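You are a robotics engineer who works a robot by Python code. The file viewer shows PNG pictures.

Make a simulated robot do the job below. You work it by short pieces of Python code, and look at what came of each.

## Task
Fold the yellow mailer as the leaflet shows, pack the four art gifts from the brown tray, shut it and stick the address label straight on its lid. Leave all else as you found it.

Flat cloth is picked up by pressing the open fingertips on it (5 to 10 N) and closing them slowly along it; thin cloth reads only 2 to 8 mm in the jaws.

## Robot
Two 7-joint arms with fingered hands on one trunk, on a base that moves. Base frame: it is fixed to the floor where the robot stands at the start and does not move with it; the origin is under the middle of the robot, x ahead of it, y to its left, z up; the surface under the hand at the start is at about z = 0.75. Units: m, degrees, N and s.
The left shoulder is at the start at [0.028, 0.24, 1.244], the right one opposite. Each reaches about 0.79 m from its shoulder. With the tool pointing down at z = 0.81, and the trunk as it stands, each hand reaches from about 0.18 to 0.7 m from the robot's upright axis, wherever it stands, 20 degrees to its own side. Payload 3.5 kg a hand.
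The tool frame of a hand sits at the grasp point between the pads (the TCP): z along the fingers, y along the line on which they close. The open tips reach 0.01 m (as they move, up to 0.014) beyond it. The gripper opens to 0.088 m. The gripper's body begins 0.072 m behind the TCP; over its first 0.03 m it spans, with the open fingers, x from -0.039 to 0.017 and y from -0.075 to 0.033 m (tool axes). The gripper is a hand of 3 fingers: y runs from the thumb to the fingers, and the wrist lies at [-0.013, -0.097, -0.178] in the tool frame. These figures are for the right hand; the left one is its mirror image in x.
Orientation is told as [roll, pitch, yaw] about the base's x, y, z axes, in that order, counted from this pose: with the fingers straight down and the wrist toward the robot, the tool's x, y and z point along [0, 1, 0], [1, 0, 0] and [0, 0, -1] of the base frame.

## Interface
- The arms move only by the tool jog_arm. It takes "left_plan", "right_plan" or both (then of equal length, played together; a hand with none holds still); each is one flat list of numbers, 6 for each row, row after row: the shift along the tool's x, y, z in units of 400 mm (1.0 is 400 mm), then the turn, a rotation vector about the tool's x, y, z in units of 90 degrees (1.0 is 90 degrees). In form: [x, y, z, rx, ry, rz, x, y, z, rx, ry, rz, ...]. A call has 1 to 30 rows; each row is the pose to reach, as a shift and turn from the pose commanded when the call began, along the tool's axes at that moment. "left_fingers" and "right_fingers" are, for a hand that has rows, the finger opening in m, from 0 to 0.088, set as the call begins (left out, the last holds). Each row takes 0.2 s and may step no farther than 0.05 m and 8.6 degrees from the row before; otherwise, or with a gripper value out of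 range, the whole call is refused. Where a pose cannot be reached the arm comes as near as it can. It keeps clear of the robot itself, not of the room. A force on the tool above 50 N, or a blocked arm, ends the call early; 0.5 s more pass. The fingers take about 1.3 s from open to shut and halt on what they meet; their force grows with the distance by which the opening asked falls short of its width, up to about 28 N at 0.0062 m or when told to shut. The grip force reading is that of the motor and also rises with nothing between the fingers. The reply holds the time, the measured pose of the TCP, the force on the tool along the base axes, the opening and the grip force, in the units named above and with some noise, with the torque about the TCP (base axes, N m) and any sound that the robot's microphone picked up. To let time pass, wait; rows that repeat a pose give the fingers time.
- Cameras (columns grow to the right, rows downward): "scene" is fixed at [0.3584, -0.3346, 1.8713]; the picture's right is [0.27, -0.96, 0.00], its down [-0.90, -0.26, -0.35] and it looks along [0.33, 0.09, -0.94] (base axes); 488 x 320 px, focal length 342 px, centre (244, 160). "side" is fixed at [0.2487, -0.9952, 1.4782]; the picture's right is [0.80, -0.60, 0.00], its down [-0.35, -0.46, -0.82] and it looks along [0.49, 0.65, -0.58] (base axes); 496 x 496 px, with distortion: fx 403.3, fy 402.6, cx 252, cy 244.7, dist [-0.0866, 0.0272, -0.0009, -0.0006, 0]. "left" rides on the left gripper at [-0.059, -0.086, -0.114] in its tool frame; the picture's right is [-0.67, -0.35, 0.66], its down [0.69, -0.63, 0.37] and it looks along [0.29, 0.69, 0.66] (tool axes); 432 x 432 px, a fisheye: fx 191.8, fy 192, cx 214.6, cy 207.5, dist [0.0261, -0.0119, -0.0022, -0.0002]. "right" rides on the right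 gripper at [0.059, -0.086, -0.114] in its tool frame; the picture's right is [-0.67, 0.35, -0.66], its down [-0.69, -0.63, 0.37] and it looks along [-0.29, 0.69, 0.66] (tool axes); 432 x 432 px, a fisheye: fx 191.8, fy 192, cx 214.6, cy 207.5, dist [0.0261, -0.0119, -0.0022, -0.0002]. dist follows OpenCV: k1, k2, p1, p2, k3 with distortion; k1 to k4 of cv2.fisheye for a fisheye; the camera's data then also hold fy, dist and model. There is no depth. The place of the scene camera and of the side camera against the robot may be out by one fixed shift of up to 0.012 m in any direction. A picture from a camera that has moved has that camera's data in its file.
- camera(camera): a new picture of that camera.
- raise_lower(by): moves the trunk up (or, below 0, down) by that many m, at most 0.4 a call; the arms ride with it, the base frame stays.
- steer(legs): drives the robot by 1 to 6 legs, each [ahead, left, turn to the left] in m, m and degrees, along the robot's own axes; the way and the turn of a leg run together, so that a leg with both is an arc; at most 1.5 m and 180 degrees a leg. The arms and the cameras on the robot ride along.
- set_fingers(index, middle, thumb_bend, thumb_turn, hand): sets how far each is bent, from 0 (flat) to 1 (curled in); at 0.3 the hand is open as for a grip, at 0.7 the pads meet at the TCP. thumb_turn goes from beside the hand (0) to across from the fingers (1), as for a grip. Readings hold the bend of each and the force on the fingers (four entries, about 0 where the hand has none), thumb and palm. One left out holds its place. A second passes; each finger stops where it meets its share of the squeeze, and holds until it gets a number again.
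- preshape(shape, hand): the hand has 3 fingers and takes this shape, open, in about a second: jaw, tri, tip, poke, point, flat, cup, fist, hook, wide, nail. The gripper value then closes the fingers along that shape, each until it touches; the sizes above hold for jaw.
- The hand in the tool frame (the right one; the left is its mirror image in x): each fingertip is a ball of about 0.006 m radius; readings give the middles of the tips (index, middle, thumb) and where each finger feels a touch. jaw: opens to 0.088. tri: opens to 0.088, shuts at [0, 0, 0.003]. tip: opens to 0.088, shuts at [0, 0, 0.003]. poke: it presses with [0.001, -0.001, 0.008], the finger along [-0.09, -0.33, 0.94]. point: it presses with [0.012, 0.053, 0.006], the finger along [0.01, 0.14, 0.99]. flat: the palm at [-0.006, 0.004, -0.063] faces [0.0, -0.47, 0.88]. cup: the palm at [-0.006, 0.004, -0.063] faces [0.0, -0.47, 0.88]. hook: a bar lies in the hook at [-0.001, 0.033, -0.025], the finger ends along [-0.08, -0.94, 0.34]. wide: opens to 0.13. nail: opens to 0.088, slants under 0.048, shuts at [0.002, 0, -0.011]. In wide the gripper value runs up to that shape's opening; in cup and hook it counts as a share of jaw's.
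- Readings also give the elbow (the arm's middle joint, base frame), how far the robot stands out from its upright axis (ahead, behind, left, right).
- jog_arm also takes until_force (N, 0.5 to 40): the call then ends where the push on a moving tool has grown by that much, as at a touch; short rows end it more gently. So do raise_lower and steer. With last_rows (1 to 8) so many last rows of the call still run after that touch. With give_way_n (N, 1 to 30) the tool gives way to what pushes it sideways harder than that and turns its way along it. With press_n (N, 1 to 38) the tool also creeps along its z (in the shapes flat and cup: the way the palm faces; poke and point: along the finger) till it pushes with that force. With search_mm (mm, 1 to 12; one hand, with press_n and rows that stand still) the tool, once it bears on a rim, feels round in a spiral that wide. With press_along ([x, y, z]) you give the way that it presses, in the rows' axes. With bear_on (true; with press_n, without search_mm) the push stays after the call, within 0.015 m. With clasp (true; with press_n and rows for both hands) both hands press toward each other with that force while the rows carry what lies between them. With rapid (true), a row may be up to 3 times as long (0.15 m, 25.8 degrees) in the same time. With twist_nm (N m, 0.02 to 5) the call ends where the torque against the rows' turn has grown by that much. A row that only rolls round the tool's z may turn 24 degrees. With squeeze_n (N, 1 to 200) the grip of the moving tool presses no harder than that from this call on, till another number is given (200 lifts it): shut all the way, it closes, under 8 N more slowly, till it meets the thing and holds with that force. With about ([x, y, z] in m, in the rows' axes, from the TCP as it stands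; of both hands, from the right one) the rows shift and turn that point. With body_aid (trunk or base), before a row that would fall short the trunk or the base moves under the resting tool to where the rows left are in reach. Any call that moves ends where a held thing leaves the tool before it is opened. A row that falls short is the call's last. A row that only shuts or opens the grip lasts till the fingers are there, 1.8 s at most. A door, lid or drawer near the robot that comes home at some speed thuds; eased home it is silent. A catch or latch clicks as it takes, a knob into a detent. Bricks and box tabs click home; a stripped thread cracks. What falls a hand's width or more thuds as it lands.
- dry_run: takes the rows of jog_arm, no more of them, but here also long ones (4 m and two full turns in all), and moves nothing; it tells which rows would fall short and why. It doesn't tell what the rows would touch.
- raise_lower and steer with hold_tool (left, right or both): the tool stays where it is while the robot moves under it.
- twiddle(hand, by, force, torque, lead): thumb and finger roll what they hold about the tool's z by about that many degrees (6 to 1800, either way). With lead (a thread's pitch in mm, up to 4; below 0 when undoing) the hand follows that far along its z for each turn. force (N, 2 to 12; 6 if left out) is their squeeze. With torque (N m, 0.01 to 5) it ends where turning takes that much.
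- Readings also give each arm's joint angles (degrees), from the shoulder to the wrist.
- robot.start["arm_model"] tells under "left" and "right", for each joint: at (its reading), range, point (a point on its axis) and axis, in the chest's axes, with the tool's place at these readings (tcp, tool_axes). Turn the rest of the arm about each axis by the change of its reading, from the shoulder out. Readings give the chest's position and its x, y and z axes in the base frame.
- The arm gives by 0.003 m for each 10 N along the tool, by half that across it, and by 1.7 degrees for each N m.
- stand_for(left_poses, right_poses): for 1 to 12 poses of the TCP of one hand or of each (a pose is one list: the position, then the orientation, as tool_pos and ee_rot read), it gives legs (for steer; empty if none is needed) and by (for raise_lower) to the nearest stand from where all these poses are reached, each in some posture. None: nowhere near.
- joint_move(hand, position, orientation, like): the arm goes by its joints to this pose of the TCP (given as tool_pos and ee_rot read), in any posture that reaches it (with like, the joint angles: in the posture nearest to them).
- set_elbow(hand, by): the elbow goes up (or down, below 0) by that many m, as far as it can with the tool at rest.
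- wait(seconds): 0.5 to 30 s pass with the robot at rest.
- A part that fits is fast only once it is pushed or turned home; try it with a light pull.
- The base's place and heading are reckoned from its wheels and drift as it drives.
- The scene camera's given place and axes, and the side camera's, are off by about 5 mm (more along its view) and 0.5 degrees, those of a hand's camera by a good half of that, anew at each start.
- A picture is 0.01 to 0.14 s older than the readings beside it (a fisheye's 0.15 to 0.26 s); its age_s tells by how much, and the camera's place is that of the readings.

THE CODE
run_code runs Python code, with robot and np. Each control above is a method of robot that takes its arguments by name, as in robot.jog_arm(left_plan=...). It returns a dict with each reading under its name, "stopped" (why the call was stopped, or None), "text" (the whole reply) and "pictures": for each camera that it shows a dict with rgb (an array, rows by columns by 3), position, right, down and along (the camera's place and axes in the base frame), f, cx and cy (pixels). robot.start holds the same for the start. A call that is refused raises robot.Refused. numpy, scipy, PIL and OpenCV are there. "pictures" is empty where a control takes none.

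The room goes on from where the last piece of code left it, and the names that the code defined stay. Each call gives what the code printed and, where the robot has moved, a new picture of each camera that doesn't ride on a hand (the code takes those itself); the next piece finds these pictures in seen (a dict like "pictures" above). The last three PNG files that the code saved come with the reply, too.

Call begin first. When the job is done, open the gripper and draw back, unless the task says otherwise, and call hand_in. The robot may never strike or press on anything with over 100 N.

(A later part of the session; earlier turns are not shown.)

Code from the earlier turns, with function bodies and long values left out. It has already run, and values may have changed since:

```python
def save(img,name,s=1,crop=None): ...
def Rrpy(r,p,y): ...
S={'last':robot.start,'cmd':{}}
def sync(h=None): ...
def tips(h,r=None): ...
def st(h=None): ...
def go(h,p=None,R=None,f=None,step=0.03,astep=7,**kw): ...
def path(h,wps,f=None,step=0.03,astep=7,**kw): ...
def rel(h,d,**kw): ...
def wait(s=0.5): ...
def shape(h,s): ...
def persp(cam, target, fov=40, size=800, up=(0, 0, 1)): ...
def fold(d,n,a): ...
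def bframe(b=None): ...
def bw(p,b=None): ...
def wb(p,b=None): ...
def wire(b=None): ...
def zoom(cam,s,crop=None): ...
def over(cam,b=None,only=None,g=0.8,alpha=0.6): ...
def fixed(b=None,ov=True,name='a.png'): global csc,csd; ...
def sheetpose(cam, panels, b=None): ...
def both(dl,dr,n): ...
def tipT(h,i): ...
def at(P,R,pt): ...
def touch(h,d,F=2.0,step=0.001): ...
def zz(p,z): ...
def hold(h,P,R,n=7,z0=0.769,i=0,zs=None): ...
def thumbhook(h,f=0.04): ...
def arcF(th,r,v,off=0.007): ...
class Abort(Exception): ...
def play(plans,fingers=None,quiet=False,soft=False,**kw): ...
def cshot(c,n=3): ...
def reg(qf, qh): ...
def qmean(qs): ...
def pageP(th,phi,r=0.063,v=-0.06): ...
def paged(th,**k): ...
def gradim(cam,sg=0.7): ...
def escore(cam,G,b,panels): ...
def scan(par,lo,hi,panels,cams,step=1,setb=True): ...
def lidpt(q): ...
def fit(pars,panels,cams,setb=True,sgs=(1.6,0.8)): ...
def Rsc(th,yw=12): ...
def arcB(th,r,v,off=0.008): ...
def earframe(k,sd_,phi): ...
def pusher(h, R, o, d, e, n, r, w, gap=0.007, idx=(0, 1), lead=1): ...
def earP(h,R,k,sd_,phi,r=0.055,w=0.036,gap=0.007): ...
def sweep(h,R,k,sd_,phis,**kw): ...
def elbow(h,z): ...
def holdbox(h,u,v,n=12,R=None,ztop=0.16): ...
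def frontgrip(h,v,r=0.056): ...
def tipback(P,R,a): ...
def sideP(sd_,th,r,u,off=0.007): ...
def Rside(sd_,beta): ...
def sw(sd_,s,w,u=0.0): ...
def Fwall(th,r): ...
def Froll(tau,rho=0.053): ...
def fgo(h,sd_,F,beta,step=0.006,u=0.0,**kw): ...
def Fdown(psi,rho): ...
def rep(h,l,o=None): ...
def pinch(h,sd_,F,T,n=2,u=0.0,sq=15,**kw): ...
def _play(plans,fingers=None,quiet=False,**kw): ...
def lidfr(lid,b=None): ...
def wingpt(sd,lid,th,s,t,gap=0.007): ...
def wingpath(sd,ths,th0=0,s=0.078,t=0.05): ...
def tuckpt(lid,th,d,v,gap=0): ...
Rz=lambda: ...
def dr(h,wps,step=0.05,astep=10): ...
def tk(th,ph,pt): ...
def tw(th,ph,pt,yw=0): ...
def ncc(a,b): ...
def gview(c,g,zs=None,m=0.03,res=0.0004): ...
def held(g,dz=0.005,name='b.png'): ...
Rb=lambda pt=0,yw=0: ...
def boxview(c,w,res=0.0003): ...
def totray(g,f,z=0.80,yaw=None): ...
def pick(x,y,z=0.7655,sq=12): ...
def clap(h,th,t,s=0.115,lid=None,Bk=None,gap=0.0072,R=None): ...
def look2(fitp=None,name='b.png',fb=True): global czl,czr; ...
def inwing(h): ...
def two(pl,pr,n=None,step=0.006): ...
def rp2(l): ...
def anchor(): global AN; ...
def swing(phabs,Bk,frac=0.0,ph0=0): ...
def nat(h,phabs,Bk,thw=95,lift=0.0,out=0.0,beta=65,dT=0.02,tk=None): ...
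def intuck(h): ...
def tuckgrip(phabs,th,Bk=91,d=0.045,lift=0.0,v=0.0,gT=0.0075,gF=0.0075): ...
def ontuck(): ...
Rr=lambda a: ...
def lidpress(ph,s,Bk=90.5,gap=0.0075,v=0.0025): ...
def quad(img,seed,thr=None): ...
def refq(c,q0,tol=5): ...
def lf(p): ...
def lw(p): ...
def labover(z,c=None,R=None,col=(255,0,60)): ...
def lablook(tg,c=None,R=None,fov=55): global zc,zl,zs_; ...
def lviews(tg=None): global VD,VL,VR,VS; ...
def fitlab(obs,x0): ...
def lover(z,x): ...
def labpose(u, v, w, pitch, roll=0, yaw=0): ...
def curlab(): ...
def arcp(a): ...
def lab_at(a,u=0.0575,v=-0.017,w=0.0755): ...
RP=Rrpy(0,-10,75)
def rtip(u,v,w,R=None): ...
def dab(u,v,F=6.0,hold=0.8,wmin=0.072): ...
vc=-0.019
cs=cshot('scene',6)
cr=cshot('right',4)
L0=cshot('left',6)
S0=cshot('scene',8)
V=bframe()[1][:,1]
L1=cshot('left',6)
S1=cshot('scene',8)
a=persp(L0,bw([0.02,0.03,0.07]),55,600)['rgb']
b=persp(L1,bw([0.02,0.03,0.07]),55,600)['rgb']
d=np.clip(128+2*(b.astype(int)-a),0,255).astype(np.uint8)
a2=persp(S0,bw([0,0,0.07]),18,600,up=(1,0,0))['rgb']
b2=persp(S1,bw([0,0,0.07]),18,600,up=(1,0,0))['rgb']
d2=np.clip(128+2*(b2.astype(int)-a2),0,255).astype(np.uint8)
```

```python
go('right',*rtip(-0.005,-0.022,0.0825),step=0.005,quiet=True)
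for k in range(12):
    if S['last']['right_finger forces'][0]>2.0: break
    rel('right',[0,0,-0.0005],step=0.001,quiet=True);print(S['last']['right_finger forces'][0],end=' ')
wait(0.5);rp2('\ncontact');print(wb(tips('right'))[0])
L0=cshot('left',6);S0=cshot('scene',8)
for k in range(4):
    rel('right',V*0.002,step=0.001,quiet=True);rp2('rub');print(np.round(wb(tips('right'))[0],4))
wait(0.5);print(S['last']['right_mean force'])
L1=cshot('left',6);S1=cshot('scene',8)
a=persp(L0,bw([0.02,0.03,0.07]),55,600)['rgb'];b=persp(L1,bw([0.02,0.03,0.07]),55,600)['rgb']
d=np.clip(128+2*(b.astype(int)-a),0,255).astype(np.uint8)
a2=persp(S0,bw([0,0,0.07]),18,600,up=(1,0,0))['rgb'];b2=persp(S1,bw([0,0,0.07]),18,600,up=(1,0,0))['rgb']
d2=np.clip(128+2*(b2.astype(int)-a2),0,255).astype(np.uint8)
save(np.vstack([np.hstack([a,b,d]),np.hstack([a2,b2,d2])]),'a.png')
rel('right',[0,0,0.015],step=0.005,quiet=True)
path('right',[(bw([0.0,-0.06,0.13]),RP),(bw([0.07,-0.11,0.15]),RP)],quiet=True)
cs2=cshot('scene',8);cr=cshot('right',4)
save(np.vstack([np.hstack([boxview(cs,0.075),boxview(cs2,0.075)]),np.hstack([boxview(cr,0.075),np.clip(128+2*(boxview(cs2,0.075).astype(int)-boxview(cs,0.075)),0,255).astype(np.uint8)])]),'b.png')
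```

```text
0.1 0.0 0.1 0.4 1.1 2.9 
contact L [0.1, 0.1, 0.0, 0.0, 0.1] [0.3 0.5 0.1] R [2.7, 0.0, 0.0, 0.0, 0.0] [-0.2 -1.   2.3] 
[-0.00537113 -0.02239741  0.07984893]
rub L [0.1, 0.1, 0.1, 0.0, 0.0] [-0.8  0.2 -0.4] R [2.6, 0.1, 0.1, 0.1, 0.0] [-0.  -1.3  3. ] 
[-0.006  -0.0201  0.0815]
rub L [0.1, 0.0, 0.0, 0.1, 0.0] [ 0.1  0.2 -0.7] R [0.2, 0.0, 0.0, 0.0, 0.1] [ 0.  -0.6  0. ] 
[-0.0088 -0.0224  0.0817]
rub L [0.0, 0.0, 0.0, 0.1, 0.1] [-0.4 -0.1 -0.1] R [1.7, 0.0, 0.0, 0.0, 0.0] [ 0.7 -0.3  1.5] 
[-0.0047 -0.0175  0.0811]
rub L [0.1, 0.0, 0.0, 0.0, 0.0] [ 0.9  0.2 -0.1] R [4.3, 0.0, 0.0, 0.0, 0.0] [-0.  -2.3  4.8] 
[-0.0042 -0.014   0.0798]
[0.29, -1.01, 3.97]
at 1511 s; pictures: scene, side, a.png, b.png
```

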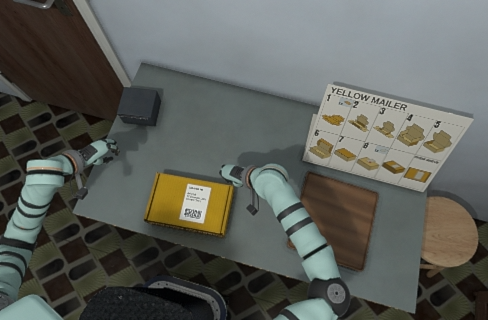

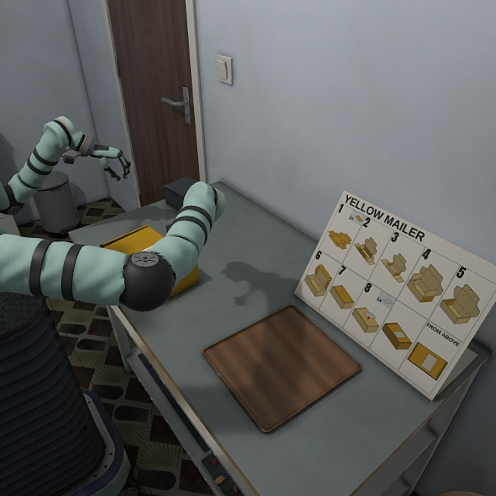

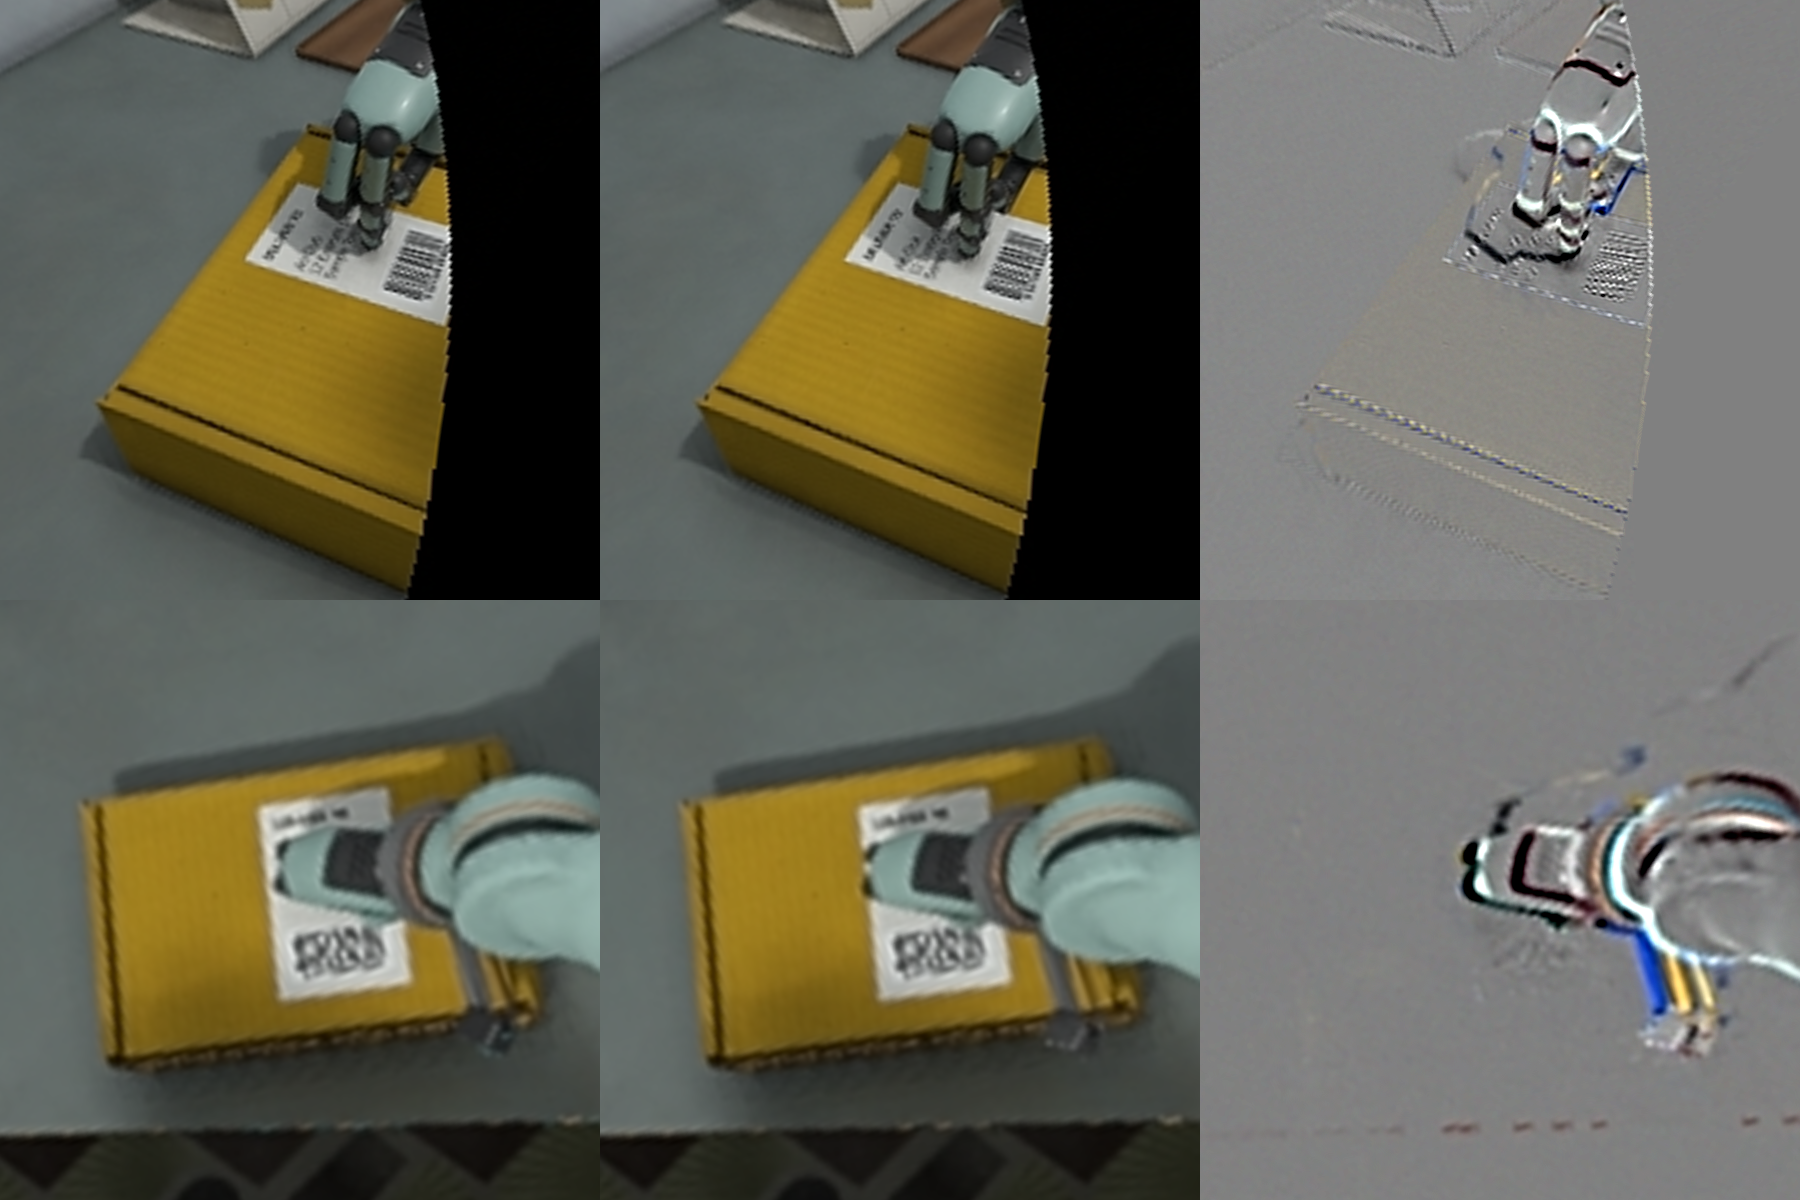

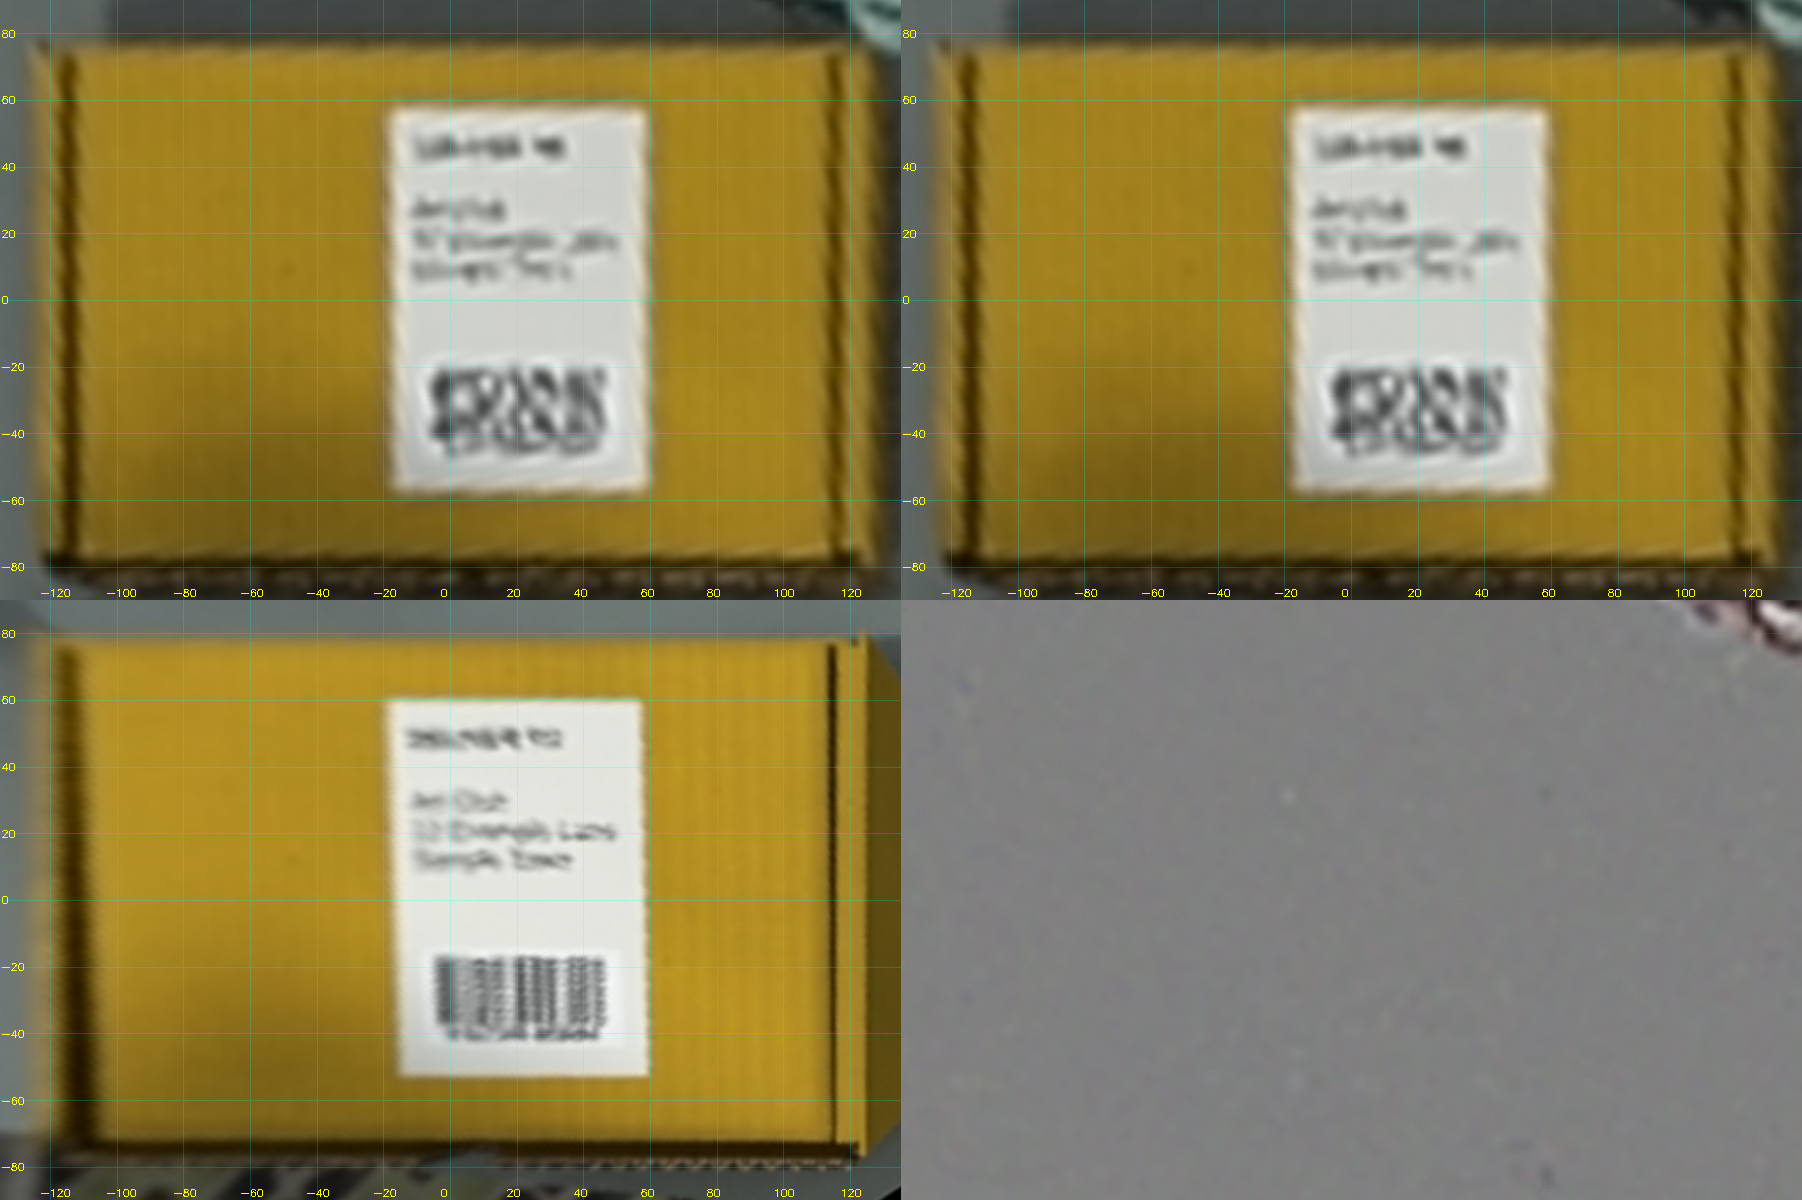

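```python
path('right',[(np.array([0.64,-0.28,0.97]),Rrpy(0,-10,55)),(np.array([0.58,-0.45,1.0]),Rrpy(0,-10,10))],quiet=True)
shape('right','flat');shape('right','jaw');sync('right')
p,R=S['cmd']['right'];play({'right':[(p,R)]*6},{'right':0.088},squeeze_n=200,quiet=True)
go('left',np.array([0.58,0.22,1.0]),Rrpy(0,-10,-15),f=0.088,squeeze_n=200,quiet=True)
wait(5);st()
cs=cshot('scene',8);cd=cshot('side',8)
s0=robot.start['pictures']
save(np.vstack([np.hstack([s0['scene']['rgb'],cs['rgb']])]),'a.png',s=2)
save(np.hstack([s0['side']['rgb'],cd['rgb']]),'b.png',s=2)
zz=[persp(cd,bw([0,0,0.04]),17,650)['rgb'],persp(cshot('left',4),bw([0,0,0.04]),45,650)['rgb'],persp(cshot('right',4),bw([0,0,0.04]),45,650)['rgb']]
save(np.hstack(zz),'c.png')
```

```text
L p [0.5809, 0.2172, 1.0033] rot [0.3, -9.8, -15.6] F [-0.3, -0.3, 0.0] w 0.082 ff [0.0, 0.1, 0.0, 0.0, 0.1, 0.1] q [29, 48, 13, 122, 90, -112, 48]
R p [0.58, -0.4496, 0.9992] rot [0.1, -10.1, 10.3] F [-0.2, -0.3, 0.5] w 0.0812 ff [0.1, 0.0, 0.0, 0.0, 0.1, 0.0] q [66, 105, -63, 124, 78, -43, 57]
at 1527 s; pictures: scene, side, a.png, b.png, c.png
```

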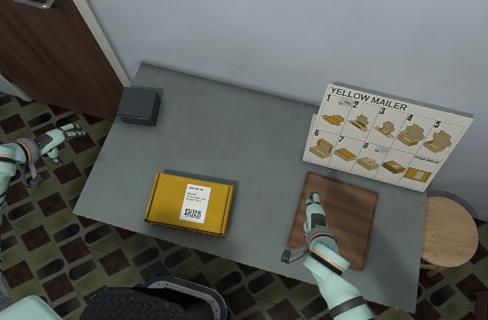

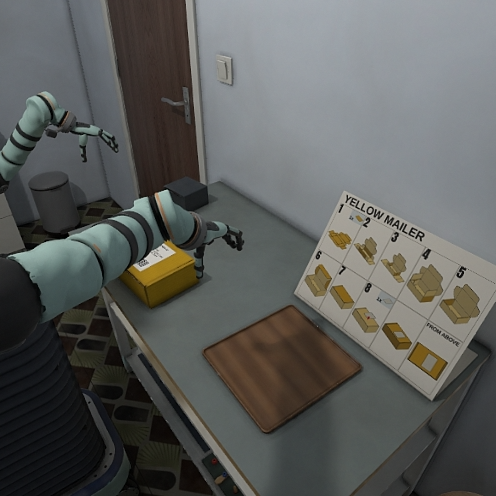

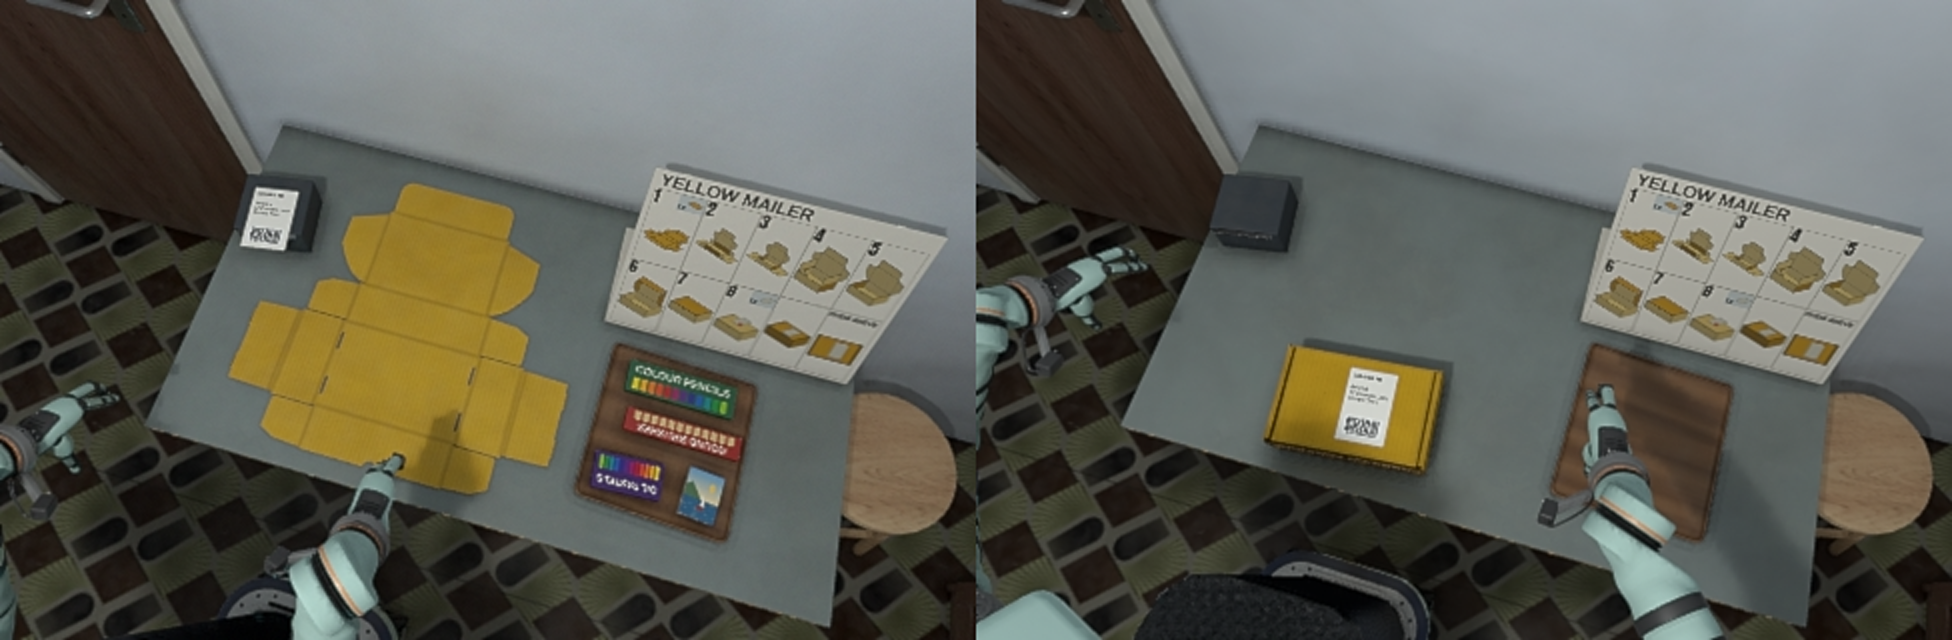

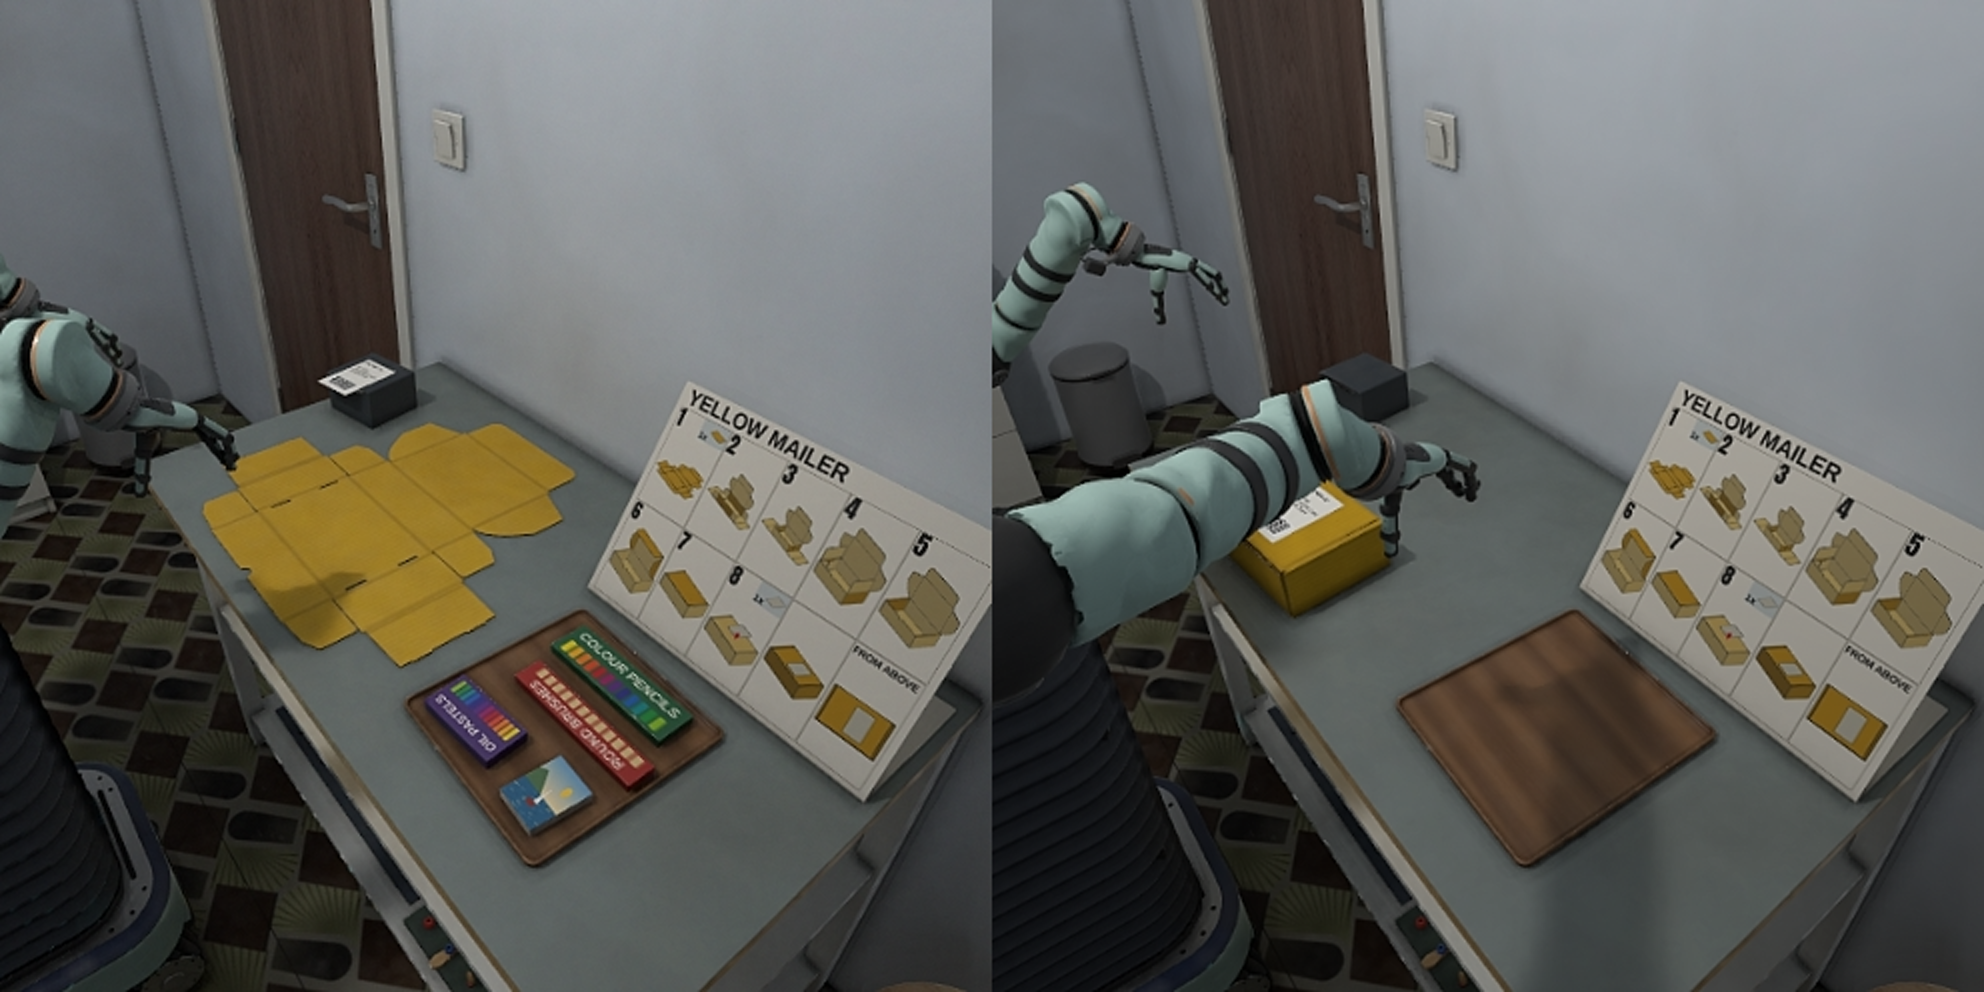

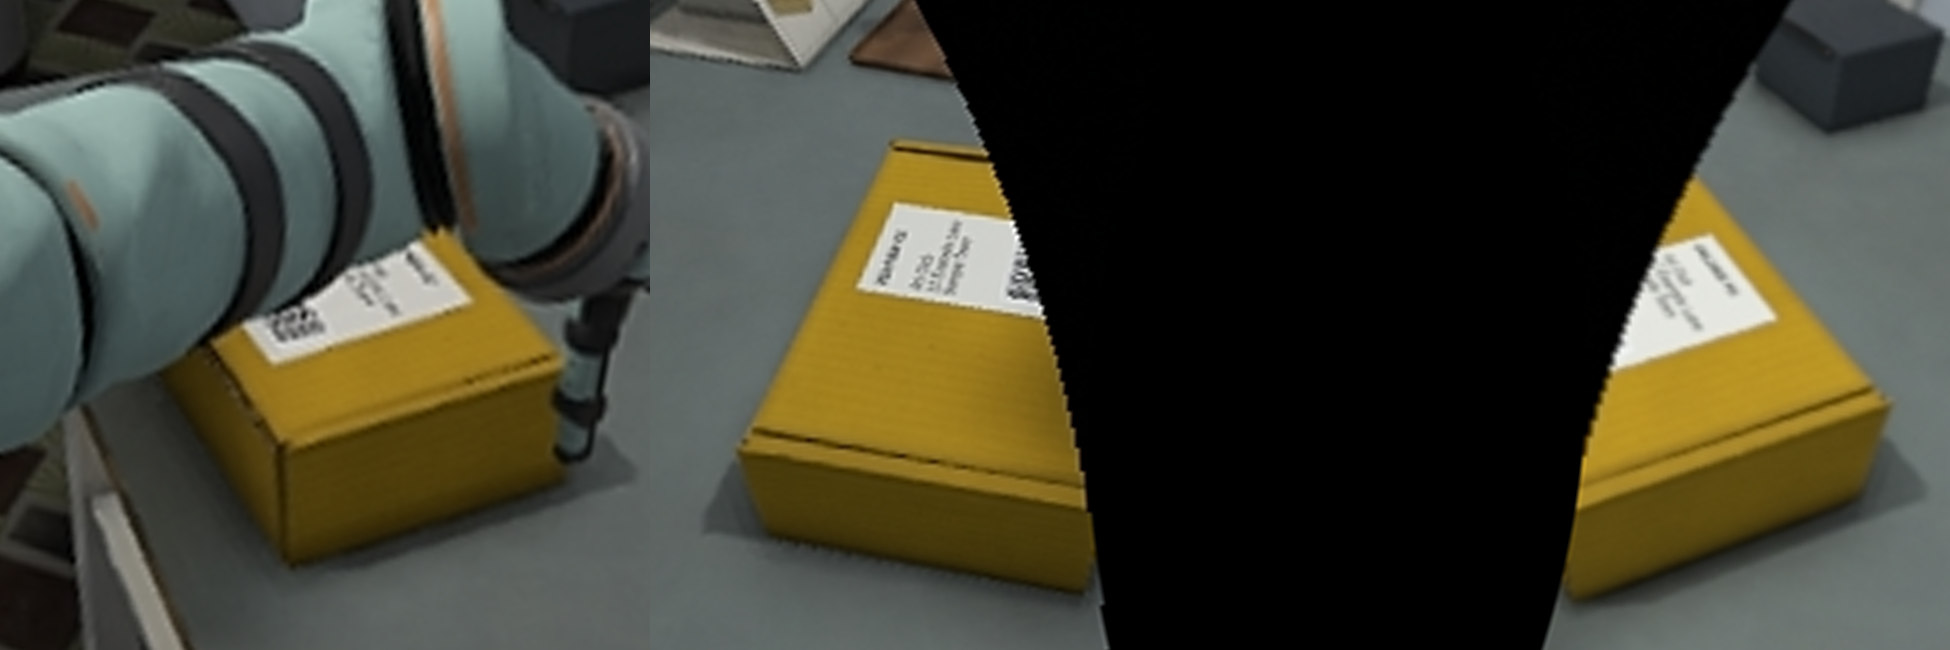

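Request:
hand_in()

```text
Handed in.
```

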